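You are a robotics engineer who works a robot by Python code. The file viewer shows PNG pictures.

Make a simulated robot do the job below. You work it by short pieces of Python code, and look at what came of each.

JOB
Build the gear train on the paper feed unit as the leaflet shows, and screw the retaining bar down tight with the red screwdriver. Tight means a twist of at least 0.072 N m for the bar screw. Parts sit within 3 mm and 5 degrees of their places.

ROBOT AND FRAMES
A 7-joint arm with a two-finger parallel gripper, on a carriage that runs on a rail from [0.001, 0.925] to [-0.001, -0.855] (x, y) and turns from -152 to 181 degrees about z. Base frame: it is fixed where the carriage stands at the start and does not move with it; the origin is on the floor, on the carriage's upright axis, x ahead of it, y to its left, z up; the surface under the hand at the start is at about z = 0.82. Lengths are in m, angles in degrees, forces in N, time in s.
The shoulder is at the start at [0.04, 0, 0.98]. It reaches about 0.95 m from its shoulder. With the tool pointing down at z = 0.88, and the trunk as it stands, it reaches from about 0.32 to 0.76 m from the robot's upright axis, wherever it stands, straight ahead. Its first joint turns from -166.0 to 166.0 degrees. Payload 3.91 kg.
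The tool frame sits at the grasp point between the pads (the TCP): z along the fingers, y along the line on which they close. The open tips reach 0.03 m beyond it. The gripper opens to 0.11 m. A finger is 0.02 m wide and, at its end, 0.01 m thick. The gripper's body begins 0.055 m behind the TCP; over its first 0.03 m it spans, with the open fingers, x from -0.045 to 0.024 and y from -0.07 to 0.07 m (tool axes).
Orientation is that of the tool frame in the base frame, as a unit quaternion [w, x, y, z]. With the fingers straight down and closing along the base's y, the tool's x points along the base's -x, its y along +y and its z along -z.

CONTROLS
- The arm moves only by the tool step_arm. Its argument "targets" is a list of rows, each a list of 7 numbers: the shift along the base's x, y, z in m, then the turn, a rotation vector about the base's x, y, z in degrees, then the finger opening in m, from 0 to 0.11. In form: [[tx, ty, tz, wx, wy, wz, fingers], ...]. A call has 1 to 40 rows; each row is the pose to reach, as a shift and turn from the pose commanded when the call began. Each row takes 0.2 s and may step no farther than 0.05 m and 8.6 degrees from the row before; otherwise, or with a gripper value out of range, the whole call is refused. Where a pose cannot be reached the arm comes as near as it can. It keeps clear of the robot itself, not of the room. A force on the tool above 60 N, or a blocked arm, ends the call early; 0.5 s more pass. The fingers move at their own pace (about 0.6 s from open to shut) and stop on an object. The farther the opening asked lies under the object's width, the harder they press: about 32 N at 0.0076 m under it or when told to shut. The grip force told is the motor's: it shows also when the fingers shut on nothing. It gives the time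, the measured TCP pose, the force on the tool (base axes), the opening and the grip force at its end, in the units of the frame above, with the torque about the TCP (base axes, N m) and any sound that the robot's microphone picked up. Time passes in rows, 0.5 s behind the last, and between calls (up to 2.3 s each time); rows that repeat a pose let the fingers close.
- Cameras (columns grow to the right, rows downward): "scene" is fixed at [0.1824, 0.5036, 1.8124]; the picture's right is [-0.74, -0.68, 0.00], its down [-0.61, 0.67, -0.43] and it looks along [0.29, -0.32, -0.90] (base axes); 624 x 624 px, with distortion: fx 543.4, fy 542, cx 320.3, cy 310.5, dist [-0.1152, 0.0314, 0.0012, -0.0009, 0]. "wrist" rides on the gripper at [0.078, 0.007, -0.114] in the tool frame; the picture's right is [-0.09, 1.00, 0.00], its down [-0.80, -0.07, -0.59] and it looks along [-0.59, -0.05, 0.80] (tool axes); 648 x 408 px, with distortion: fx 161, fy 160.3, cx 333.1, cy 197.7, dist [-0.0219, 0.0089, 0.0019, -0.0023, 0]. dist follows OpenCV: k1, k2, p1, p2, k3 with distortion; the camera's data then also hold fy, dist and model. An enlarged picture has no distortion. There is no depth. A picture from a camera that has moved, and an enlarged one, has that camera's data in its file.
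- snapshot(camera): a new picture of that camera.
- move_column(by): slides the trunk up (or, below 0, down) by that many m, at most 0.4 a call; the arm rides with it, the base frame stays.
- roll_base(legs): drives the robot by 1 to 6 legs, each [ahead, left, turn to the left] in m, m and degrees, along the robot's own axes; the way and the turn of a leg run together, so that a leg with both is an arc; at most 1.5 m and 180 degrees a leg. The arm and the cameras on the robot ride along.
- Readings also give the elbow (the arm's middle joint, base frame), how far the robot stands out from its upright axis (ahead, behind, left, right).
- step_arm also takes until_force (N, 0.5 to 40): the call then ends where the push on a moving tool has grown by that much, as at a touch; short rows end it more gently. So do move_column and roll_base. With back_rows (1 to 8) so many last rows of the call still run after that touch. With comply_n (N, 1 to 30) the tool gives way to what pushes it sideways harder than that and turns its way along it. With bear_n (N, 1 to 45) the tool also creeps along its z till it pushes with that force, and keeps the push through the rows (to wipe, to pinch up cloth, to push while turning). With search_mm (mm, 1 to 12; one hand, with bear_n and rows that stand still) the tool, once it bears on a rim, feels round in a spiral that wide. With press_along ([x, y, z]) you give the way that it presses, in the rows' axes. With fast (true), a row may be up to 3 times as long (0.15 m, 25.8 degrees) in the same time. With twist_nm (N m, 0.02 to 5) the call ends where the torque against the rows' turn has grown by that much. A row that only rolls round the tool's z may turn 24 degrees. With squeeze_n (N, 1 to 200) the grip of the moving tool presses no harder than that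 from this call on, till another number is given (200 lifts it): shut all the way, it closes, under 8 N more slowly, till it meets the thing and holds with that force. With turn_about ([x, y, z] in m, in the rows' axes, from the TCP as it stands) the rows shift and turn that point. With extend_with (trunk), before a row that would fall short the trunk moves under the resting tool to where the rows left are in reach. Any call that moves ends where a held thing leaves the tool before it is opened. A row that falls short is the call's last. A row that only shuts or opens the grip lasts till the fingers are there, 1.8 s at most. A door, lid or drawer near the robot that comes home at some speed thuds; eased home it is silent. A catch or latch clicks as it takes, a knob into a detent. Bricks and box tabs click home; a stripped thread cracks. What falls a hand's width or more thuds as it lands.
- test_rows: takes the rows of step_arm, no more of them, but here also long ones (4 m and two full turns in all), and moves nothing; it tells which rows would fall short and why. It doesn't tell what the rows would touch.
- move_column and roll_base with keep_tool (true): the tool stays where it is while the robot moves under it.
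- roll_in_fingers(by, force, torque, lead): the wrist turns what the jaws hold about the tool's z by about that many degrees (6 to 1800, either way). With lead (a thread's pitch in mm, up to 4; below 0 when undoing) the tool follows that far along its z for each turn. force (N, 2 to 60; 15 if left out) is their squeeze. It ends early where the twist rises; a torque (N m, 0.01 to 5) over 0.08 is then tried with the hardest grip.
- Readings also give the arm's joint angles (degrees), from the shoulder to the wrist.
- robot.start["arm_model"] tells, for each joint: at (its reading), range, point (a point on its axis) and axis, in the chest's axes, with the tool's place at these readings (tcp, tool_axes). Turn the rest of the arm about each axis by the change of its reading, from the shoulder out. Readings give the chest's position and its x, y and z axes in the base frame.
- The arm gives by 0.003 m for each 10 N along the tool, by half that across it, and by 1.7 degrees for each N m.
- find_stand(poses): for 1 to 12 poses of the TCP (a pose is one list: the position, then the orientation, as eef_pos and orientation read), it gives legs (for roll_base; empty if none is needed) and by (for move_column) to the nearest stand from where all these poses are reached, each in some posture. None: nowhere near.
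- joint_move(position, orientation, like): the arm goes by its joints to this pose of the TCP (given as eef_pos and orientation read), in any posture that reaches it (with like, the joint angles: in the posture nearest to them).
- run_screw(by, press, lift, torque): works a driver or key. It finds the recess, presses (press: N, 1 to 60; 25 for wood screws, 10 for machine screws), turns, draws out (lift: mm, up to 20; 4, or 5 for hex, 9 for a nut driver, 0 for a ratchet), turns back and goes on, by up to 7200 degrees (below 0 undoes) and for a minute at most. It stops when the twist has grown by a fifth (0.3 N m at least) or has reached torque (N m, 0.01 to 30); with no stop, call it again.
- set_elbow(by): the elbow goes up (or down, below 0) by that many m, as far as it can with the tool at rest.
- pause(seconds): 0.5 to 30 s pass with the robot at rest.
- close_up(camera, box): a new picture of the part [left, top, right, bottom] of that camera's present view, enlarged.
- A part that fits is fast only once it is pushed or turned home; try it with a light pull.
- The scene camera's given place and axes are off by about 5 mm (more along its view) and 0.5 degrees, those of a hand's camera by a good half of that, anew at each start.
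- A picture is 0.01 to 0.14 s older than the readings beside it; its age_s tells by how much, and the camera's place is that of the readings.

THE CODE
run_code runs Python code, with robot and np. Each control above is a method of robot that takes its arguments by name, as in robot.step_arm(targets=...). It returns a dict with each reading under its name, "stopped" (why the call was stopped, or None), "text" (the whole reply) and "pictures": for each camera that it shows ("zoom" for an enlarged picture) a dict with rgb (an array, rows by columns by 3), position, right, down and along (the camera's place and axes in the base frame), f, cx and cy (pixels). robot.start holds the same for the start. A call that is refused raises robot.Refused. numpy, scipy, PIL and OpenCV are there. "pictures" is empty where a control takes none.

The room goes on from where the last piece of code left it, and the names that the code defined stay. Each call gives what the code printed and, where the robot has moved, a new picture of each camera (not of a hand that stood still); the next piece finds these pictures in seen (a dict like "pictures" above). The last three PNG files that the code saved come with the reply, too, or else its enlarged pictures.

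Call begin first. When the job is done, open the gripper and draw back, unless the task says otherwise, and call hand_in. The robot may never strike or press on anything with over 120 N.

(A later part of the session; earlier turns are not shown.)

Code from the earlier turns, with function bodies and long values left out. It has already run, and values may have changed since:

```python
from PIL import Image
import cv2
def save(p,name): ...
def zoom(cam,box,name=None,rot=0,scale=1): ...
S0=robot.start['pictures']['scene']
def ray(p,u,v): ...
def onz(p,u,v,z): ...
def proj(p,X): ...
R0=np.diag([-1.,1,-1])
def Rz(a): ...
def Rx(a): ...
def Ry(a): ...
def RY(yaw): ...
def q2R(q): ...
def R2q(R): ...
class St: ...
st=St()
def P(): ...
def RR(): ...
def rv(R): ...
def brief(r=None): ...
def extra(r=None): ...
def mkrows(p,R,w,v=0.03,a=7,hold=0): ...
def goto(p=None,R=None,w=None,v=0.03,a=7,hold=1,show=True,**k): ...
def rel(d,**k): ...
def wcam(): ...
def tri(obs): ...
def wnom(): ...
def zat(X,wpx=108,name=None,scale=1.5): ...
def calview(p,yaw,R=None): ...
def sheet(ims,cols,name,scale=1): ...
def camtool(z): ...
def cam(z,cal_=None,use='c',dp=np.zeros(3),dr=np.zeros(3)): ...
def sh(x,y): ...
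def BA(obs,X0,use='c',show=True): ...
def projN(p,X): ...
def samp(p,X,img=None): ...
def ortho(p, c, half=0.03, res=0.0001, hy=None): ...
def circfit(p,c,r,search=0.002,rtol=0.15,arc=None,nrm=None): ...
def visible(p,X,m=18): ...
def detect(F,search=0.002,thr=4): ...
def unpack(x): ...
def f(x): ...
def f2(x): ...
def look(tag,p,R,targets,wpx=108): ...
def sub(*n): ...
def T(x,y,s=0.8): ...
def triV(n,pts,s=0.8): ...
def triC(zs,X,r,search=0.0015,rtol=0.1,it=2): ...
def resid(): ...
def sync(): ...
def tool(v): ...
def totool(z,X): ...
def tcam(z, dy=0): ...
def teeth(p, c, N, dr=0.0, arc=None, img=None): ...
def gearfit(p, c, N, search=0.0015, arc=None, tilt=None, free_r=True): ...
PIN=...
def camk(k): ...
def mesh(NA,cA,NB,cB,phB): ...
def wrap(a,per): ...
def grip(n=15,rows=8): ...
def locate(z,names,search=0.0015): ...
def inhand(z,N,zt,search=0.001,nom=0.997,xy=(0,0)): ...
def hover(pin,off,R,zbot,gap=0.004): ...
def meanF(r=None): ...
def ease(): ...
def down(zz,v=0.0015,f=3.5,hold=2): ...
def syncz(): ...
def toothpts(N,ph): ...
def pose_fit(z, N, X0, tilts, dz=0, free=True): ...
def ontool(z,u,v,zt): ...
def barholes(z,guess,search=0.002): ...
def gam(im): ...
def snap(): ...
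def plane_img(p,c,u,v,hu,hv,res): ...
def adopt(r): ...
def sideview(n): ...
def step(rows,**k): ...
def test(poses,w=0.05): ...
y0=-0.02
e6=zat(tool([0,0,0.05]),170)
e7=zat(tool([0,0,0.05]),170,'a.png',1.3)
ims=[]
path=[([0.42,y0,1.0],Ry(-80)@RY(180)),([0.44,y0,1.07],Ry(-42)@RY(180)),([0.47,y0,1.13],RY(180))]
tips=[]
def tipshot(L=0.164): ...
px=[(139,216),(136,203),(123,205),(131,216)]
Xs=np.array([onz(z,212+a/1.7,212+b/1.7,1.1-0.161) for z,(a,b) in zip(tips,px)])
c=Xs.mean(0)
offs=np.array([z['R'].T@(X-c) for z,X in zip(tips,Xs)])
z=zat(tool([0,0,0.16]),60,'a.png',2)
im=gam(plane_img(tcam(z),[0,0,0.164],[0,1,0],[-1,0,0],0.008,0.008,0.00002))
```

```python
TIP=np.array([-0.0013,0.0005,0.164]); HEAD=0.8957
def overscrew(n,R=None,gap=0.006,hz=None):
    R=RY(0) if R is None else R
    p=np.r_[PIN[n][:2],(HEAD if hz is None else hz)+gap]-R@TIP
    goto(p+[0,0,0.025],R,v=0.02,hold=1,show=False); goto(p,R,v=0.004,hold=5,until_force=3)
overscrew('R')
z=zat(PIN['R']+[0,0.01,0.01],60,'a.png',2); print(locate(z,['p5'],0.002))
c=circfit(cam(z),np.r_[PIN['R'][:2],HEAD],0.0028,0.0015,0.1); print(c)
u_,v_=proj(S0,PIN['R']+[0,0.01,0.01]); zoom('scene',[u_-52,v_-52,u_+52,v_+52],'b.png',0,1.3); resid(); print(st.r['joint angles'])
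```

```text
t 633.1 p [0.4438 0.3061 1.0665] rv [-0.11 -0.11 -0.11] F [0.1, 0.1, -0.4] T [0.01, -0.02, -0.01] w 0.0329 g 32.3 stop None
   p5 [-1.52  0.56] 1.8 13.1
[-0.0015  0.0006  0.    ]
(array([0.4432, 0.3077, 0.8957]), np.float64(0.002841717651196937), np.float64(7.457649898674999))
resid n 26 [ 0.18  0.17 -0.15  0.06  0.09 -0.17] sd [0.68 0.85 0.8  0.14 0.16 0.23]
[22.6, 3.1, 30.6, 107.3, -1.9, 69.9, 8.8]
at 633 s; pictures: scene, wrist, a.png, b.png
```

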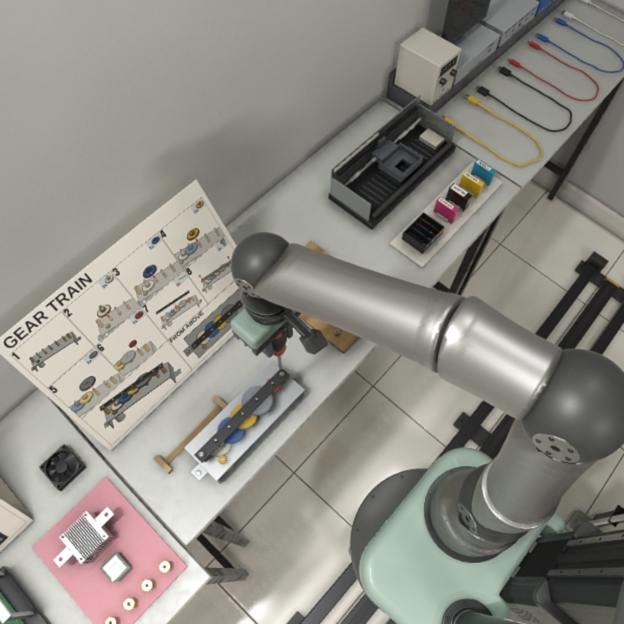

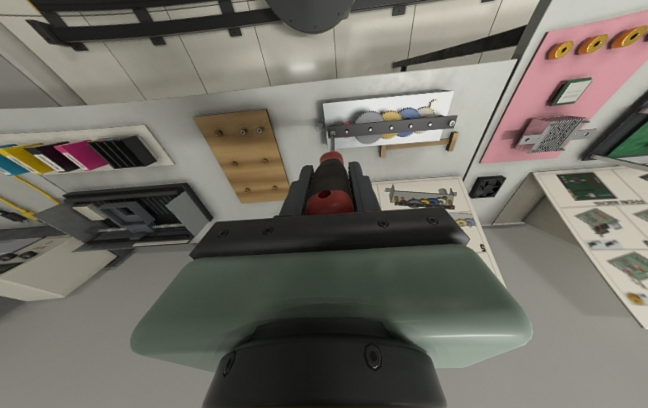

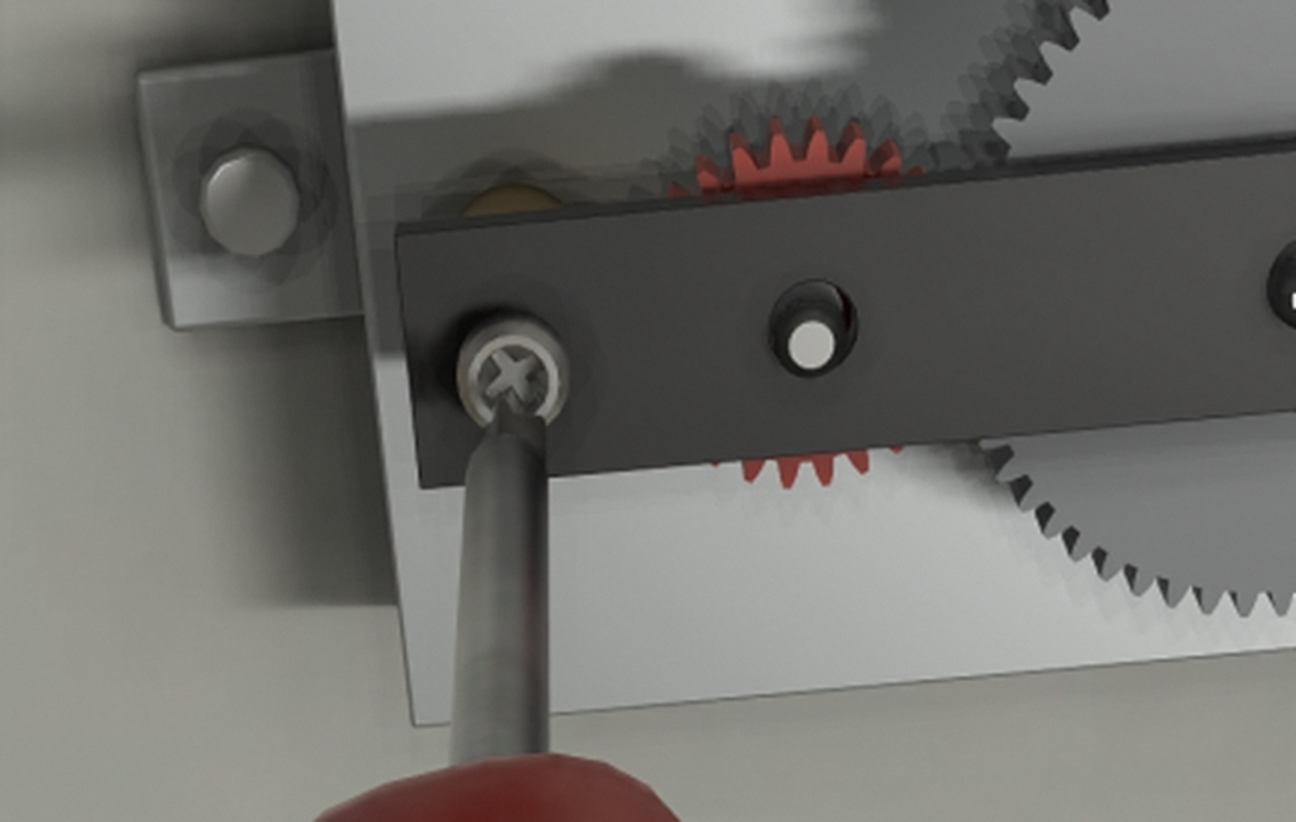

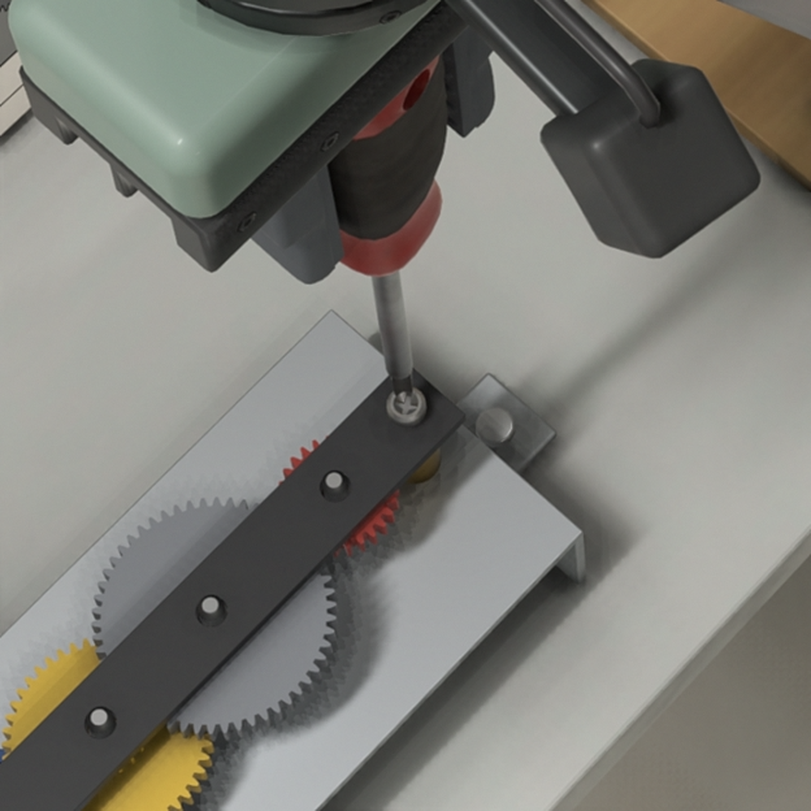

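```python
rel([-0.0005,0.0004,0],hold=4)
r=robot.run_screw(by=1440,press=10,lift=4,torque=0.10); adopt(r); st.w=0; print(r['text'])
z=zat(PIN['R']+[0,0.01,0.01],60,'a.png',1.5)
u_,v_=proj(S0,PIN['R']+[0,0.01,0.01]); zoom('scene',[u_-52,v_-52,u_+52,v_+52],'b.png',0,1.3)
```

```text
t 634.2 p [0.4438 0.3061 1.0665] rv [-0.11 -0.11 -0.11] F [-0.8, -0.2, -0.3] T [-0.02, -0.02, 0.03] w 0.0329 g 31.4 stop None
time: 687.8
eef_pos: [0.4436, 0.309, 1.0606]
orientation: [0.0, 0.873, 0.487, 0.002]
force: [0.0, -1.2, -1.4]
wrist_torque: [0.02, -0.03, -0.01]
width: 0.0329
grip_force: 32.0
joint angles: [-1.9, 2.8, 5.3, 108.1, -0.2, 68.9, 129.1]
elbow: [0.0958, 0.2637, 1.3585]
trunk travel left (down, up): [-0.425, 0.165]
robot x, y, heading: [0.001, 0.2568, 0.4]
stands out: [0.514, 0.209, 0.878, 1.323]
chest position: [0.0005, 0.2581, 0.9788]
chest axes: [[1.0, 0.0016, -0.0001], [-0.0016, 1.0, 0.0], [0.0001, 0.0, 1.0]]
turned: 799.0
at 688 s; pictures: scene, wrist, a.png, b.png
```

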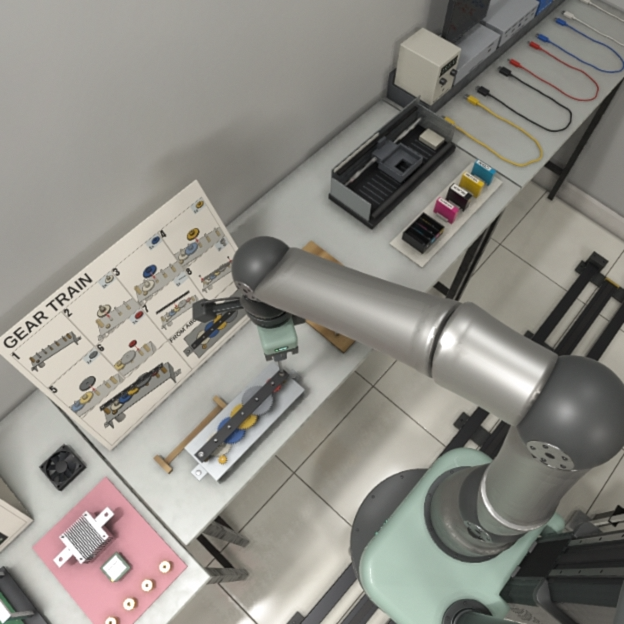

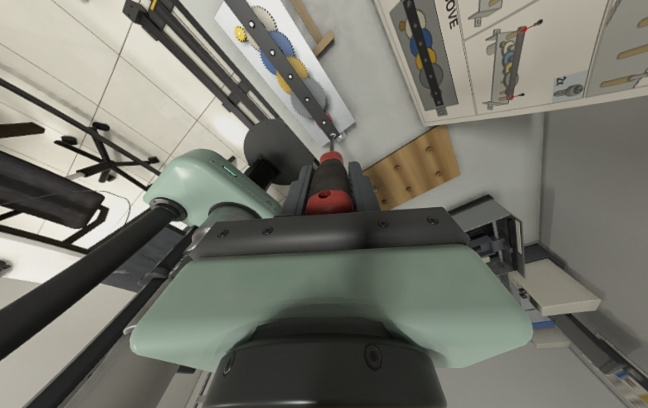

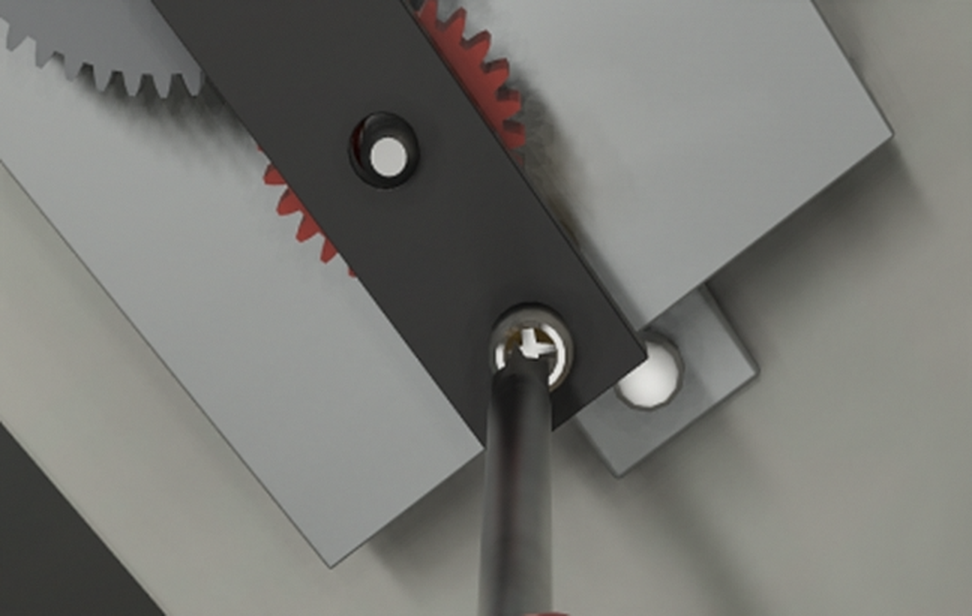

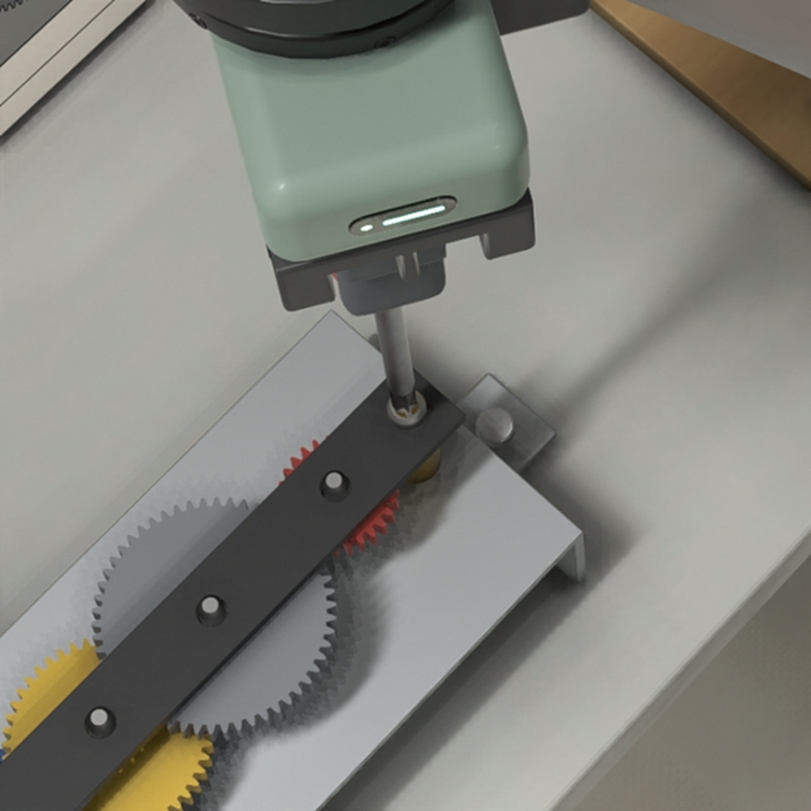

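```python
TIPW=np.array([-0.00035,0.0005,0.164])   # tip as the wrist camera sees it
def aim(n,hz,name=None):
    z=zat(PIN[n]+[0,0,0.01],60,name,1.5)
    c=circfit(cam(z),np.r_[PIN[n][:2],hz],0.0028,0.003,0.08)
    d=c[0]-tool(TIPW); print('aim err',d*1000,c[1:]); return d,z
rel([0,0,0.004],v=0.002,hold=3)
Rv=RY(rv(st.cR@R0.T)[2]); goto(np.r_[PIN['R'][:2],0.894+0.0065]-Rv@TIP,Rv,hold=5)
d,z=aim('R',0.894,'a.png')
```

```text
t 689.1 p [0.4437 0.3082 1.0635] rv [   0.42   -0.   -121.69] F [0.3, 0.4, -0.6] T [-0.03, 0.0, 0.01] w 0.0329 g 31.5 stop None
t 690.4 p [0.4442 0.3082 1.0646] rv [   0.42   -0.   -121.69] F [0.7, -1.1, -0.3] T [-0.04, -0.01, -0.02] w 0.0329 g 32.1 stop None
aim err [-0.4819  0.2505 -6.5   ] (np.float64(0.0028489283321449324), np.float64(9.441229122743977))
at 690 s; pictures: scene, wrist, a.png
```

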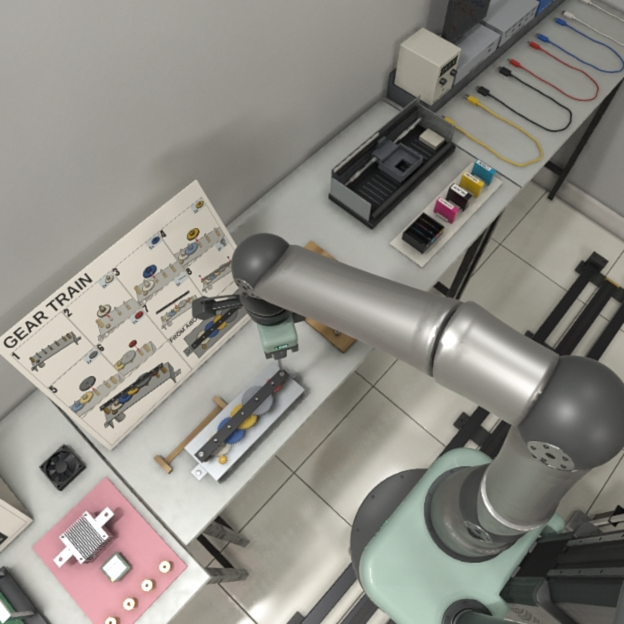

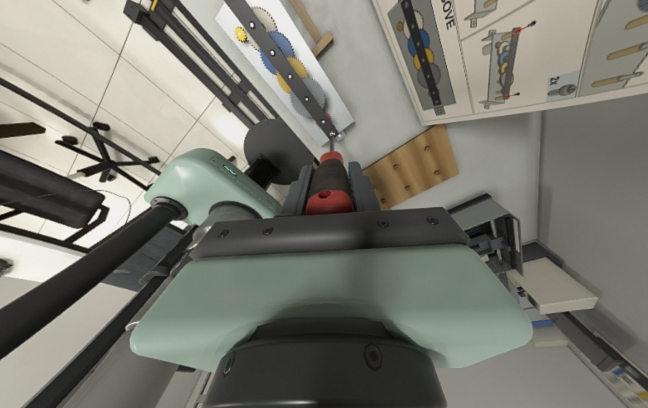

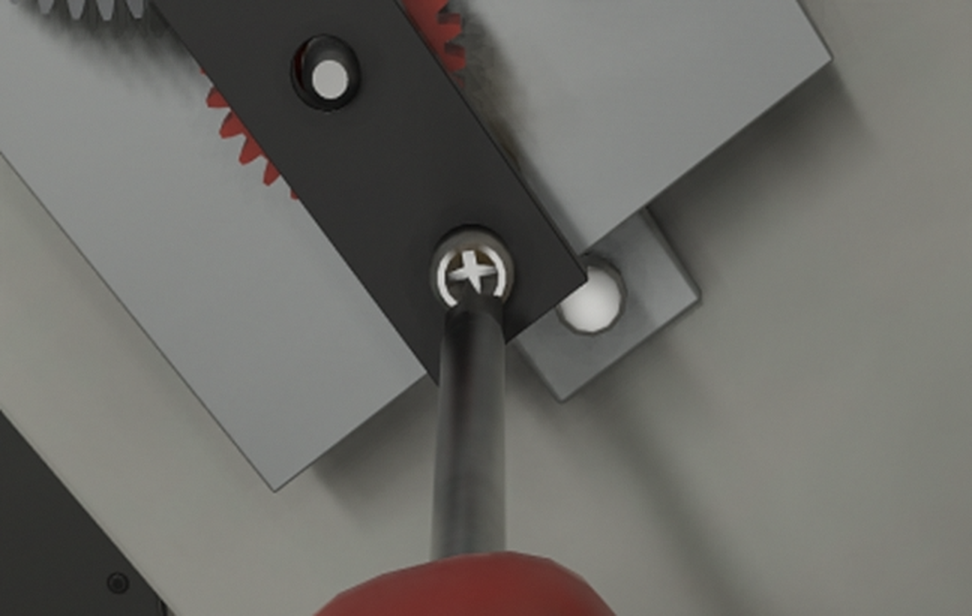

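```python
rel([-0.0003,0.0002,0],hold=3,show=False)
r=robot.run_screw(by=720,press=10,lift=4,torque=0.10); adopt(r); st.w=0; print(r['text'])
z=zat(PIN['R']+[0,0.0,0.01],60,'a.png',1.5)
u_,v_=proj(S0,PIN['R']+[0,0.01,0.01]); zoom('scene',[u_-52,v_-52,u_+52,v_+52],'b.png',0,1.3)
```

```text
time: 716.4
eef_pos: [0.4429, 0.3077, 1.0533]
orientation: [0.004, 0.693, 0.721, 0.005]
force: [-0.4, 0.0, 0.1]
wrist_torque: [-0.01, 0.02, -0.01]
width: 0.0329
grip_force: 31.8
joint angles: [-2.6, 2.7, 4.5, 109.1, -0.2, 67.6, 94.9]
elbow: [0.0935, 0.2631, 1.3577]
trunk travel left (down, up): [-0.425, 0.165]
robot x, y, heading: [0.001, 0.2568, 0.4]
stands out: [0.5, 0.209, 0.878, 1.323]
chest position: [0.0005, 0.2581, 0.9787]
chest axes: [[1.0, 0.0016, 0.0], [-0.0016, 1.0, 0.0], [0.0, 0.0, 1.0]]
turned: 27.0
stopped: the twist has grown
at 716 s; pictures: scene, wrist, a.png, b.png
```

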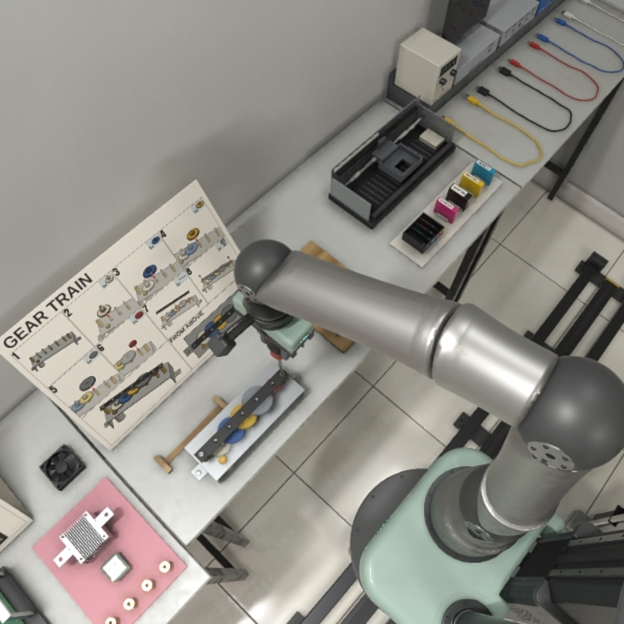

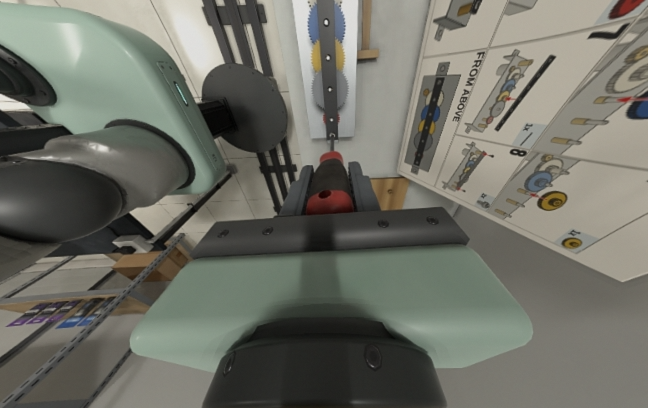

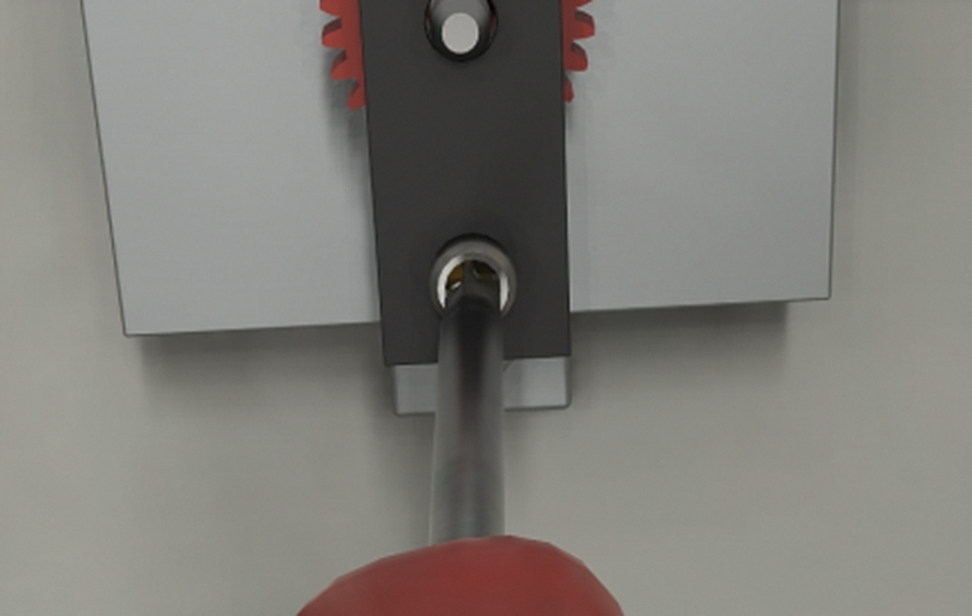

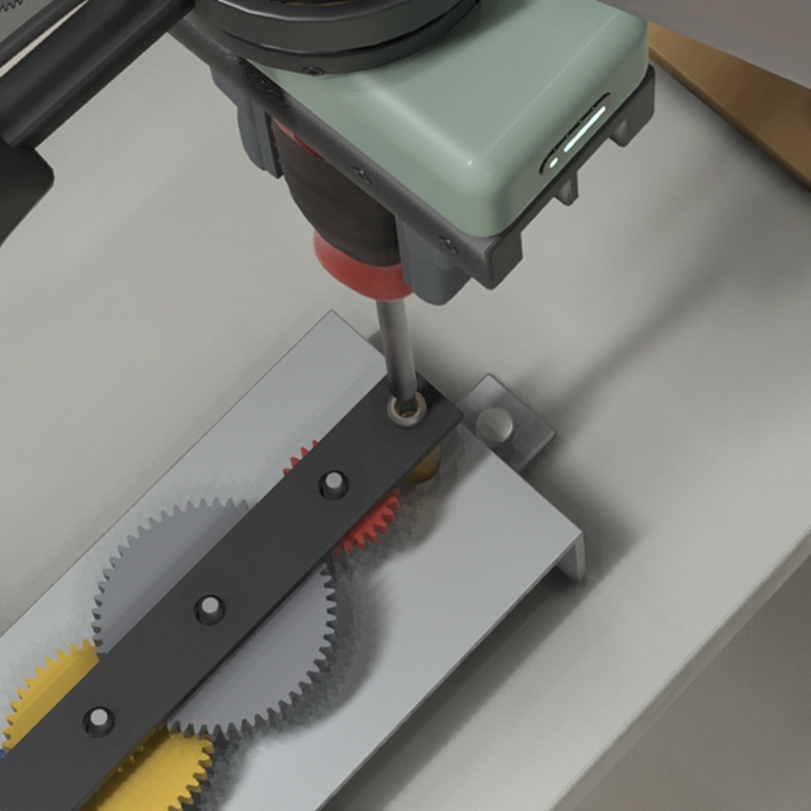

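```python
def avg(n=8):
    Fs=[];Ts=[]
    for _ in range(n):
        r=robot.pause(seconds=0.5); Fs.append(r.get('mean force',r['force'])); Ts.append(r['wrist_torque'])
        if 'sound' in r['text'] or 'crack' in r['text']: print(r['text'])
    st.r=r; return np.mean(Fs,0),np.mean(Ts,0)
def turn(a,dz=0):
    tp=tool(TIP); dp=Rz(a)@(st.cp-tp)-(st.cp-tp)
    r=step([[dp[0],dp[1],dz,0,0,a,0]]*2)
    if 'sound' in r['text'] or r['stopped']: print(r['text'])
print('rest',*avg(8))
rel([0,0,-0.003],v=0.001,hold=3,until_force=14)
print('pressed',*avg(6))
tot=0
for i in range(14):
    turn(-1.0); tot+=1; F_,T_=avg(6); print(tot,np.round(F_,1),np.round(T_,3))
    if T_[2]>0.085: break
```

```text
rest [-0.2137 -0.17   -0.1975] [-0.03    0.0225  0.0088]
t 722.0 p [0.4429 0.3078 1.0533] rv [  0.63  -0.51 -87.73] F [0.3, 0.3, 6.7] T [0.0, 0.04, -0.03] w 0.0329 g 31.6 stop None
pressed [-0.355   0.0333  7.1883] [-0.0083  0.045  -0.0017]
1 [-0.5  0.1  6.9] [0.007 0.052 0.028]
2 [-0.3 -0.2  6.9] [0.007 0.045 0.018]
3 [-0.2  0.   7. ] [0.003 0.032 0.048]
4 [-0.5 -0.   6.8] [0.005 0.047 0.025]
5 [-0.3  0.1  6.9] [0.01  0.04  0.012]
6 [-0.4  0.1  7. ] [0.    0.052 0.035]
7 [-0.9 -0.3  7. ] [-0.045  0.122  0.03 ]
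8 [-0.4 -0.1  6.9] [-0.008  0.037  0.06 ]
9 [-0.4  0.1  6.9] [-0.005  0.038  0.02 ]
10 [-0.3  0.2  6.7] [0.023 0.043 0.032]
11 [-0.2  0.1  7. ] [-0.015  0.062  0.047]
12 [-0.3  0.1  7. ] [0.002 0.047 0.028]
13 [-0.5  0.2  6.9] [-0.002  0.045  0.038]
14 [-0.4  0.1  6.9] [-0.003  0.052  0.057]
at 777 s; pictures: scene, wrist
```

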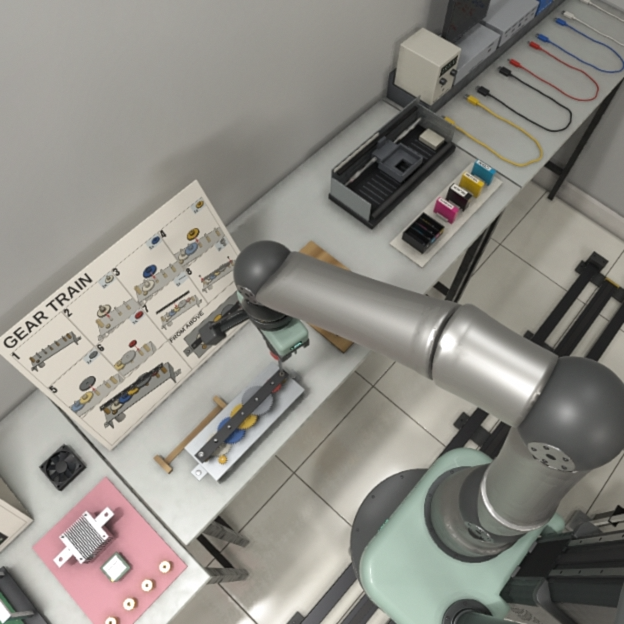

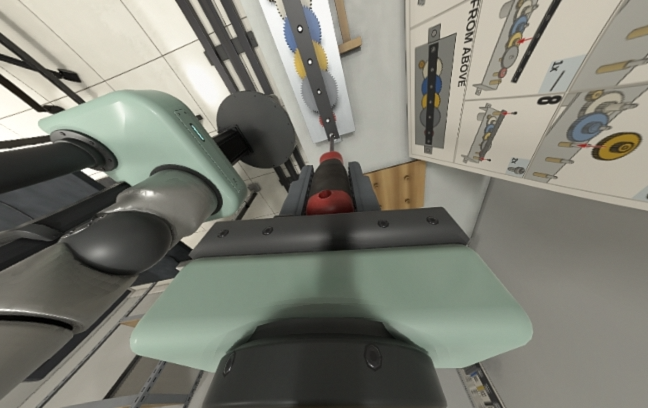

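```python
def handle_img():
    z=zat(tool([0,0,0.03]),170); im=gam(plane_img(tcam(z),[0,0,0.06],[0,0,1],[0,1,0],0.12,0.03,0.0002)); cv2.line(im,(0,150),(1200,150),(0,255,0),1); return im
h0=gam(plane_img(tcam(e7),[0,0,0.06],[0,0,1],[0,1,0],0.12,0.03,0.0002)); h1=handle_img()
rel([0,0,-0.001],hold=2,show=False)
for i in range(8):
    turn(-3.0); tot+=3; F_,T_=avg(8); print(tot,np.round(F_,1),np.round(T_,3), 'first', st.r['joint angles'][6])
    if T_[2]>0.085: break
h2=handle_img(); sheet([h0,h1,h2],1,'a.png')
z=zat(PIN['R']+[0,0.0,0.01],60,'b.png',1.5)
```

```text
17 [-0.4  0.   9.2] [0.011 0.047 0.082] first 111.9
20 [-0.6  0.1  9.1] [0.014 0.081 0.078] first 115.2
23 [-0.4  0.2  9.2] [-0.001  0.069  0.081] first 117.9
26 [-0.5  0.2  9.1] [0.008 0.055 0.092] first 120.8
at 797 s; pictures: scene, wrist, a.png, b.png
```

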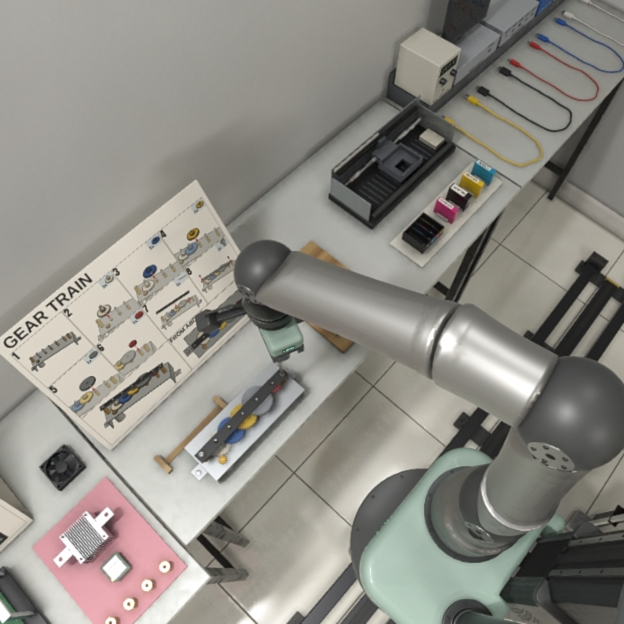

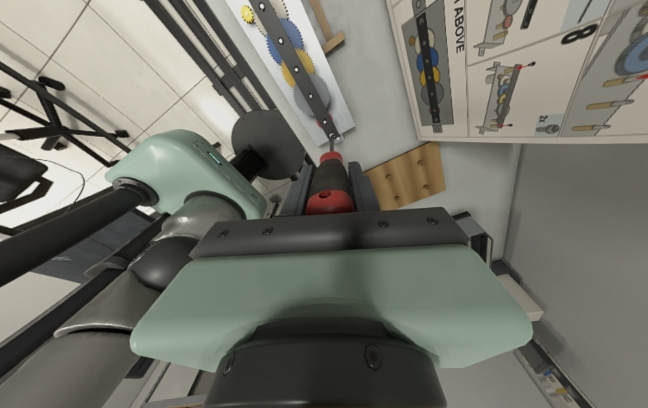

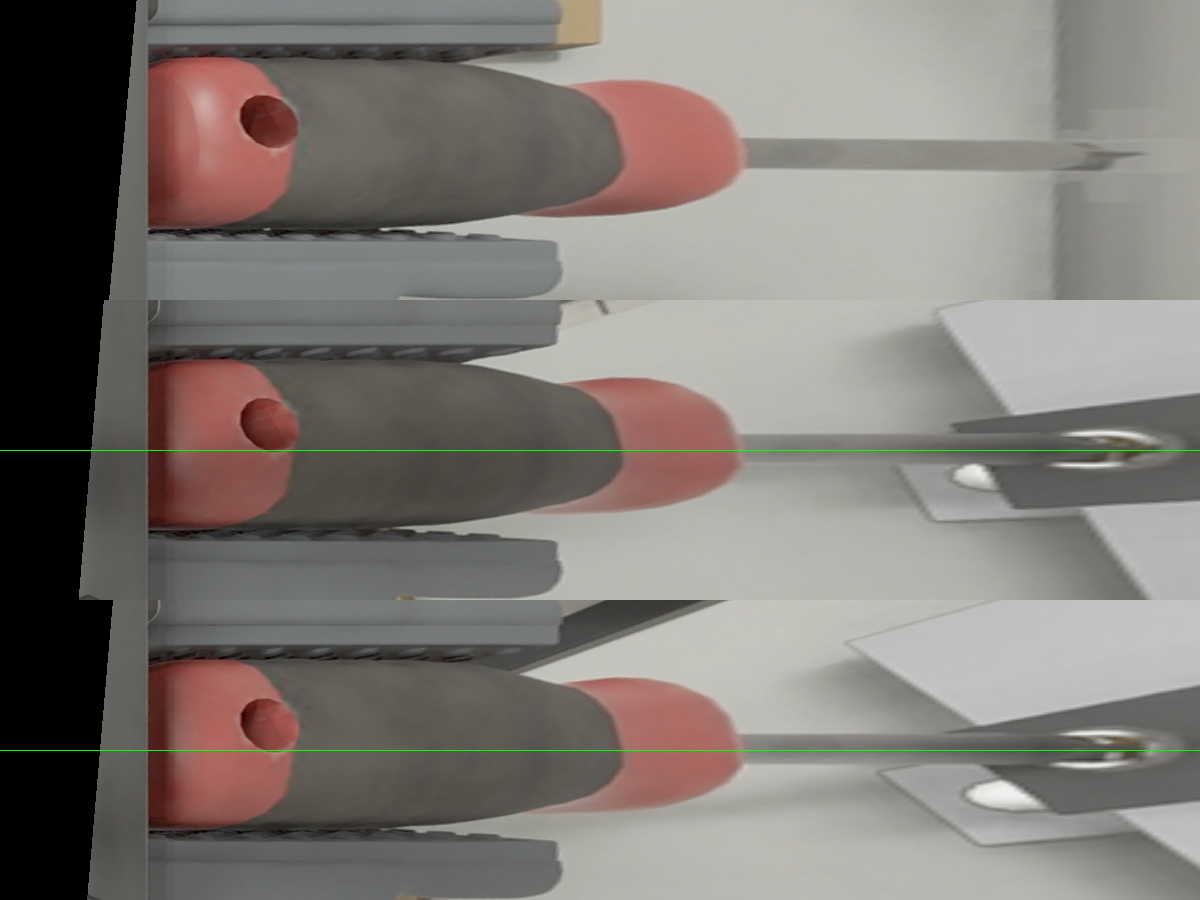

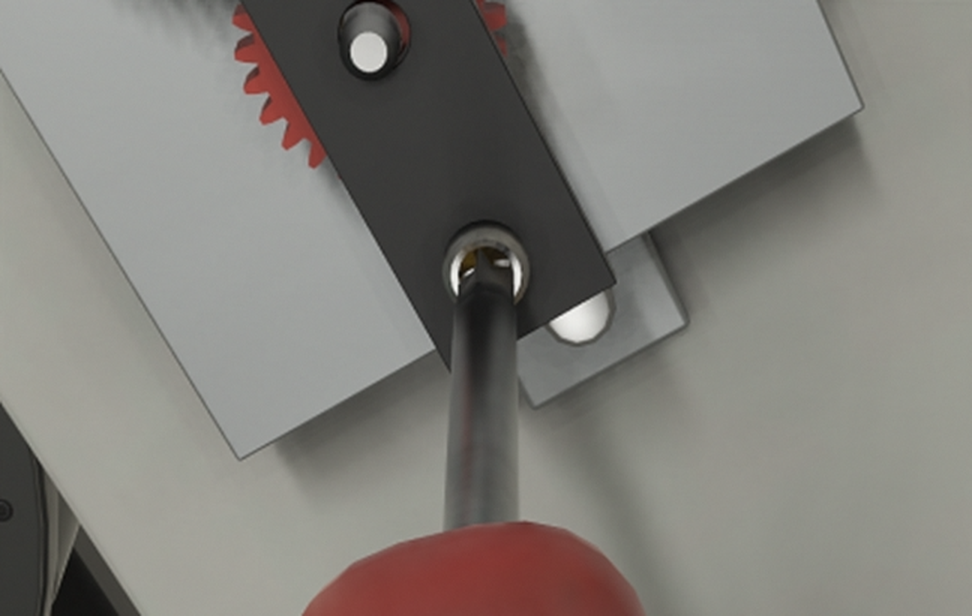

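```python
hist=[]
for i in range(9):
    turn(-3.0); tot+=3; F_,T_=avg(12); hist.append(T_[2]); print(tot,np.round(F_,1),np.round(T_,3),st.r['eef_pos'][2])
    if T_[2]>0.105 or (len(hist)>1 and np.mean(hist[-2:])>0.097): break
z=zat(PIN['R']+[0,0.0,0.01],40,'b.png',1.5)
```

```text
29 [-0.4 -0.   9.1] [-0.004  0.062  0.093] 1.0541
32 [-0.4 -0.1  9.1] [-0.029  0.055  0.086] 1.0541
35 [-0.4 -0.2  9.1] [-0.025  0.035  0.093] 1.0538
38 [-1.   0.   9.4] [0.015 0.138 0.112] 1.0532
at 825 s; pictures: scene, wrist, b.png
```

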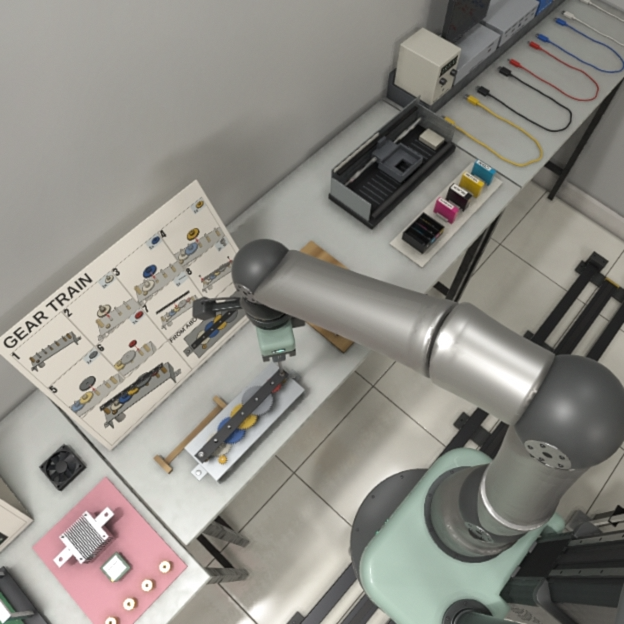

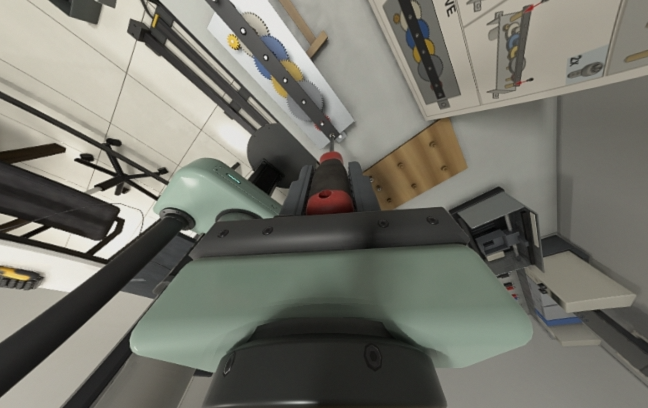

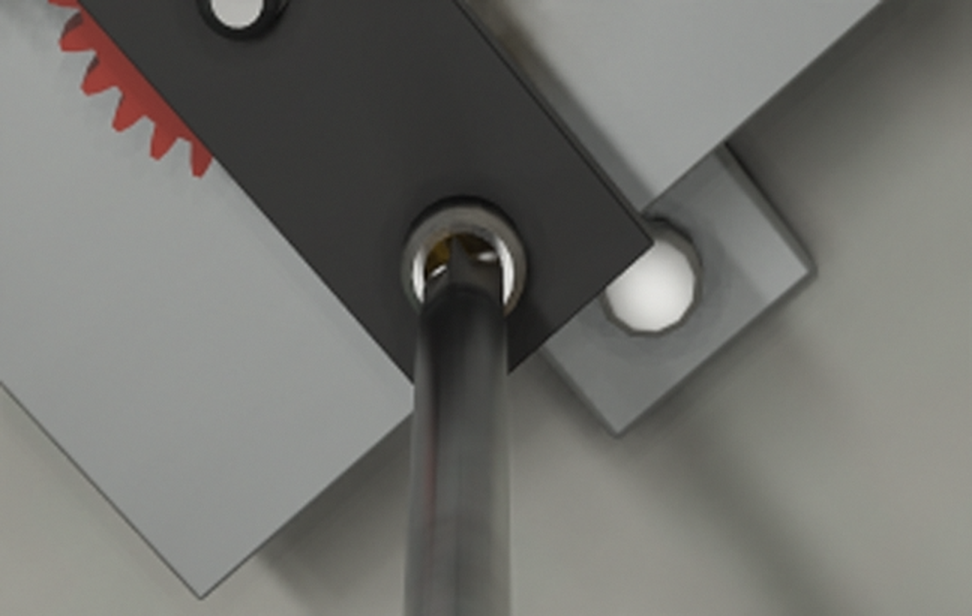

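```python
print(*avg(16))
print(*avg(16))
rel([0,0,0.0012],hold=3,show=False); print('less press',*avg(16))
```

```text
[-0.7856  0.2281  9.1831] [0.0175 0.1225 0.105 ]
[-0.7212  0.1338  9.1562] [0.0319 0.1131 0.1094]
less press [-0.5244 -0.0056  6.92  ] [-0.005   0.0856  0.0994]
at 852 s; pictures: scene, wrist
```

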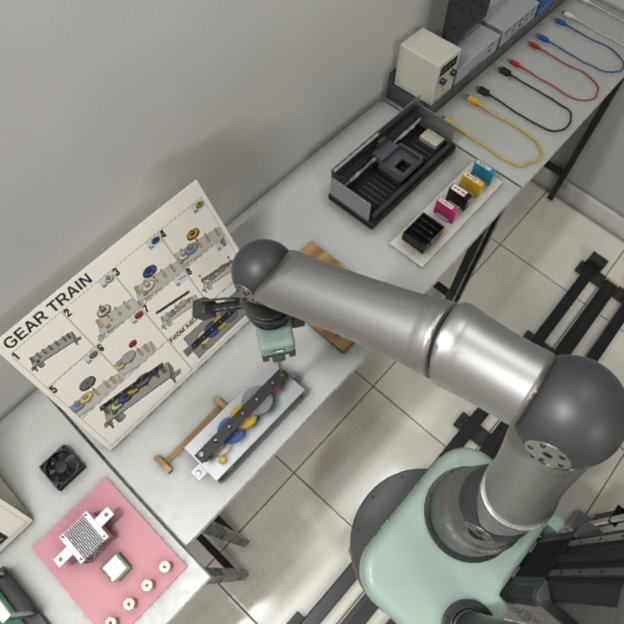

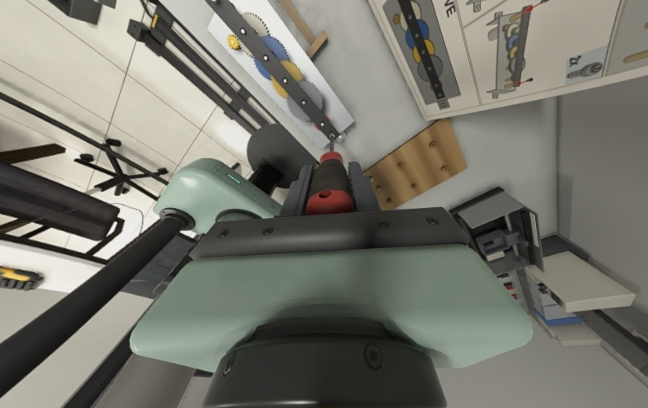

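```python
turn(1.0); print(*avg(4))
rel([0,0,0.005],v=0.001,hold=1); rel([0,0,0.02],v=0.005,show=False)
for p,yw in (([0.445,0.33,1.10],-100),([0.445,0.36,1.10],-75),([0.445,0.39,1.10],-50),([0.445,0.42,1.10],-25),([0.445,0.46,1.10],0),([0.445,0.49,1.10],0)): goto(p,RY(yw),show=False)
sync()
overscrew('L',gap=0.0065)
d,z=aim('L',HEAD,'a.png'); print(st.r['joint angles'])
z=zat(tool([0,0,0.16]),60)
im=gam(plane_img(tcam(z),[0,0,0.164],[0,1,0],[-1,0,0],0.008,0.008,0.00004)); cv2.line(im,(200,0),(200,400),(0,255,0),1); cv2.line(im,(0,200),(400,200),(0,255,0),1); Image.fromarray(im).save('b.png')
```

```text
[-0.565  -0.2075  6.985 ] [-0.0575  0.0775  0.1   ]
t 855.9 p [0.445  0.3081 1.0541] rv [   0.42   -0.28 -124.72] F [0.3, 0.3, -6.5] T [0.03, 0.04, 0.11] w 0.0325 g 31.4 stop None
resid n 7 [ 0.32  0.03  0.89 -0.07  0.1   0.08] sd [0.8  0.61 0.52 0.18 0.03 0.14]
t 867.6 p [0.4437 0.5045 1.0659] rv [ 0.   -0.34  0.23] F [1.2, -0.7, -0.8] T [-0.01, 0.01, -0.04] w 0.0325 g 30.9 stop None
aim err [ 0.2441  0.2451 -6.5   ] (np.float64(0.0028746666666666664), np.float64(8.822633627892124))
[-15.4, 12.7, 18.8, 95.3, -4.4, 72.5, 35.1]
at 868 s; pictures: scene, wrist, a.png, b.png
```

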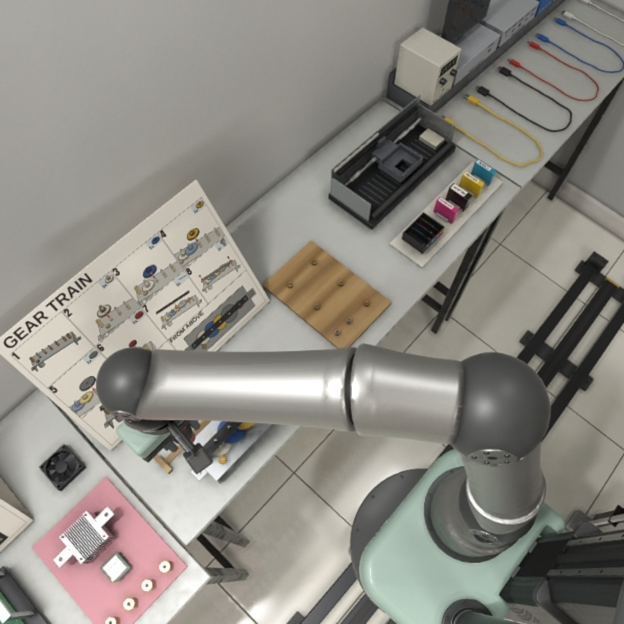

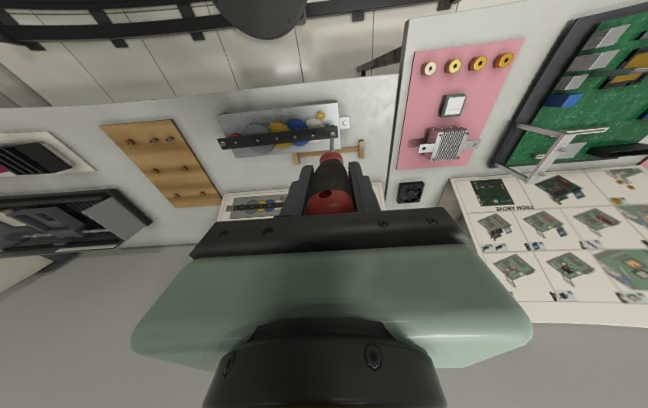

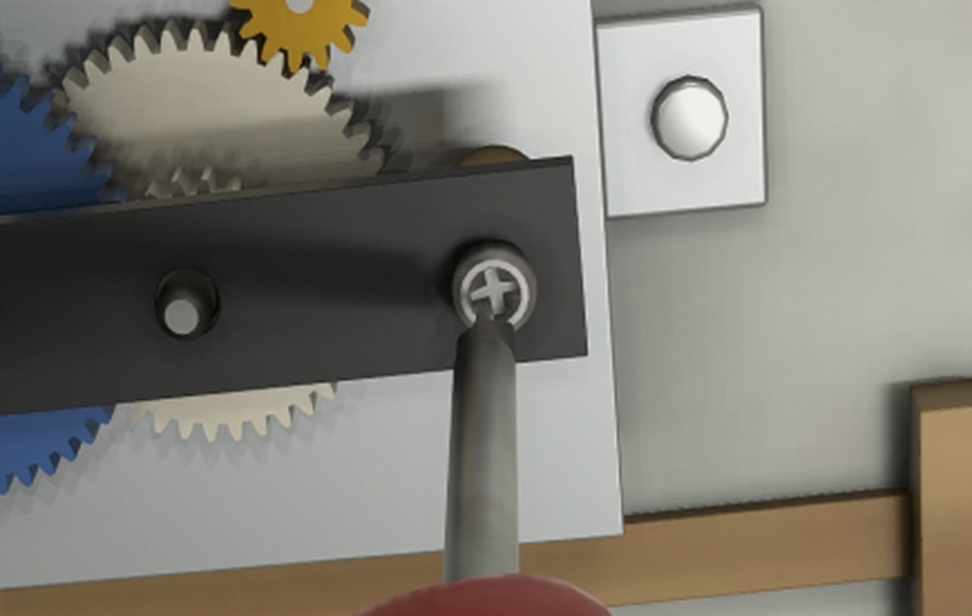

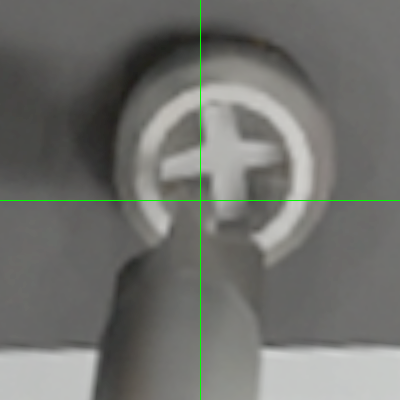

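```python
h3=handle_img(); sheet([h0,h3],1,'c.png')
TIPW=np.array([-0.0011,-0.0004,0.164]); TIP=np.array([-0.002,-0.0004,0.164])
d,z=aim('L',HEAD); rel([d[0]*0.8,d[1]*0.8,0],hold=4,show=False); d,z=aim('L',HEAD)
r=robot.run_screw(by=1440,press=10,lift=4,torque=0.10); adopt(r); st.w=0; brief(); extra()
z=zat(PIN['L']+[0,0.0,0.01],60,'a.png',1.5)
```

```text
aim err [-0.523   1.1451 -6.5   ] (np.float64(0.0028746666666666664), np.float64(8.677574725078136))
aim err [ 0.1968  0.4399 -6.5   ] (np.float64(0.0028489165504699938), np.float64(7.477846915506167))
t 930.4 p [0.4446 0.5042 1.0597] rv [   0.66    0.53 -105.53] F [0.2, 0.0, -1.6] T [-0.02, -0.01, -0.02] w 0.0327 g 31.2 stop None
  | joint angles: [-31.3, 12.4, -0.3, 96.1, 0.5, 71.1, 136.4]
  | turned: 563.0
at 930 s; pictures: scene, wrist, c.png, a.png
```

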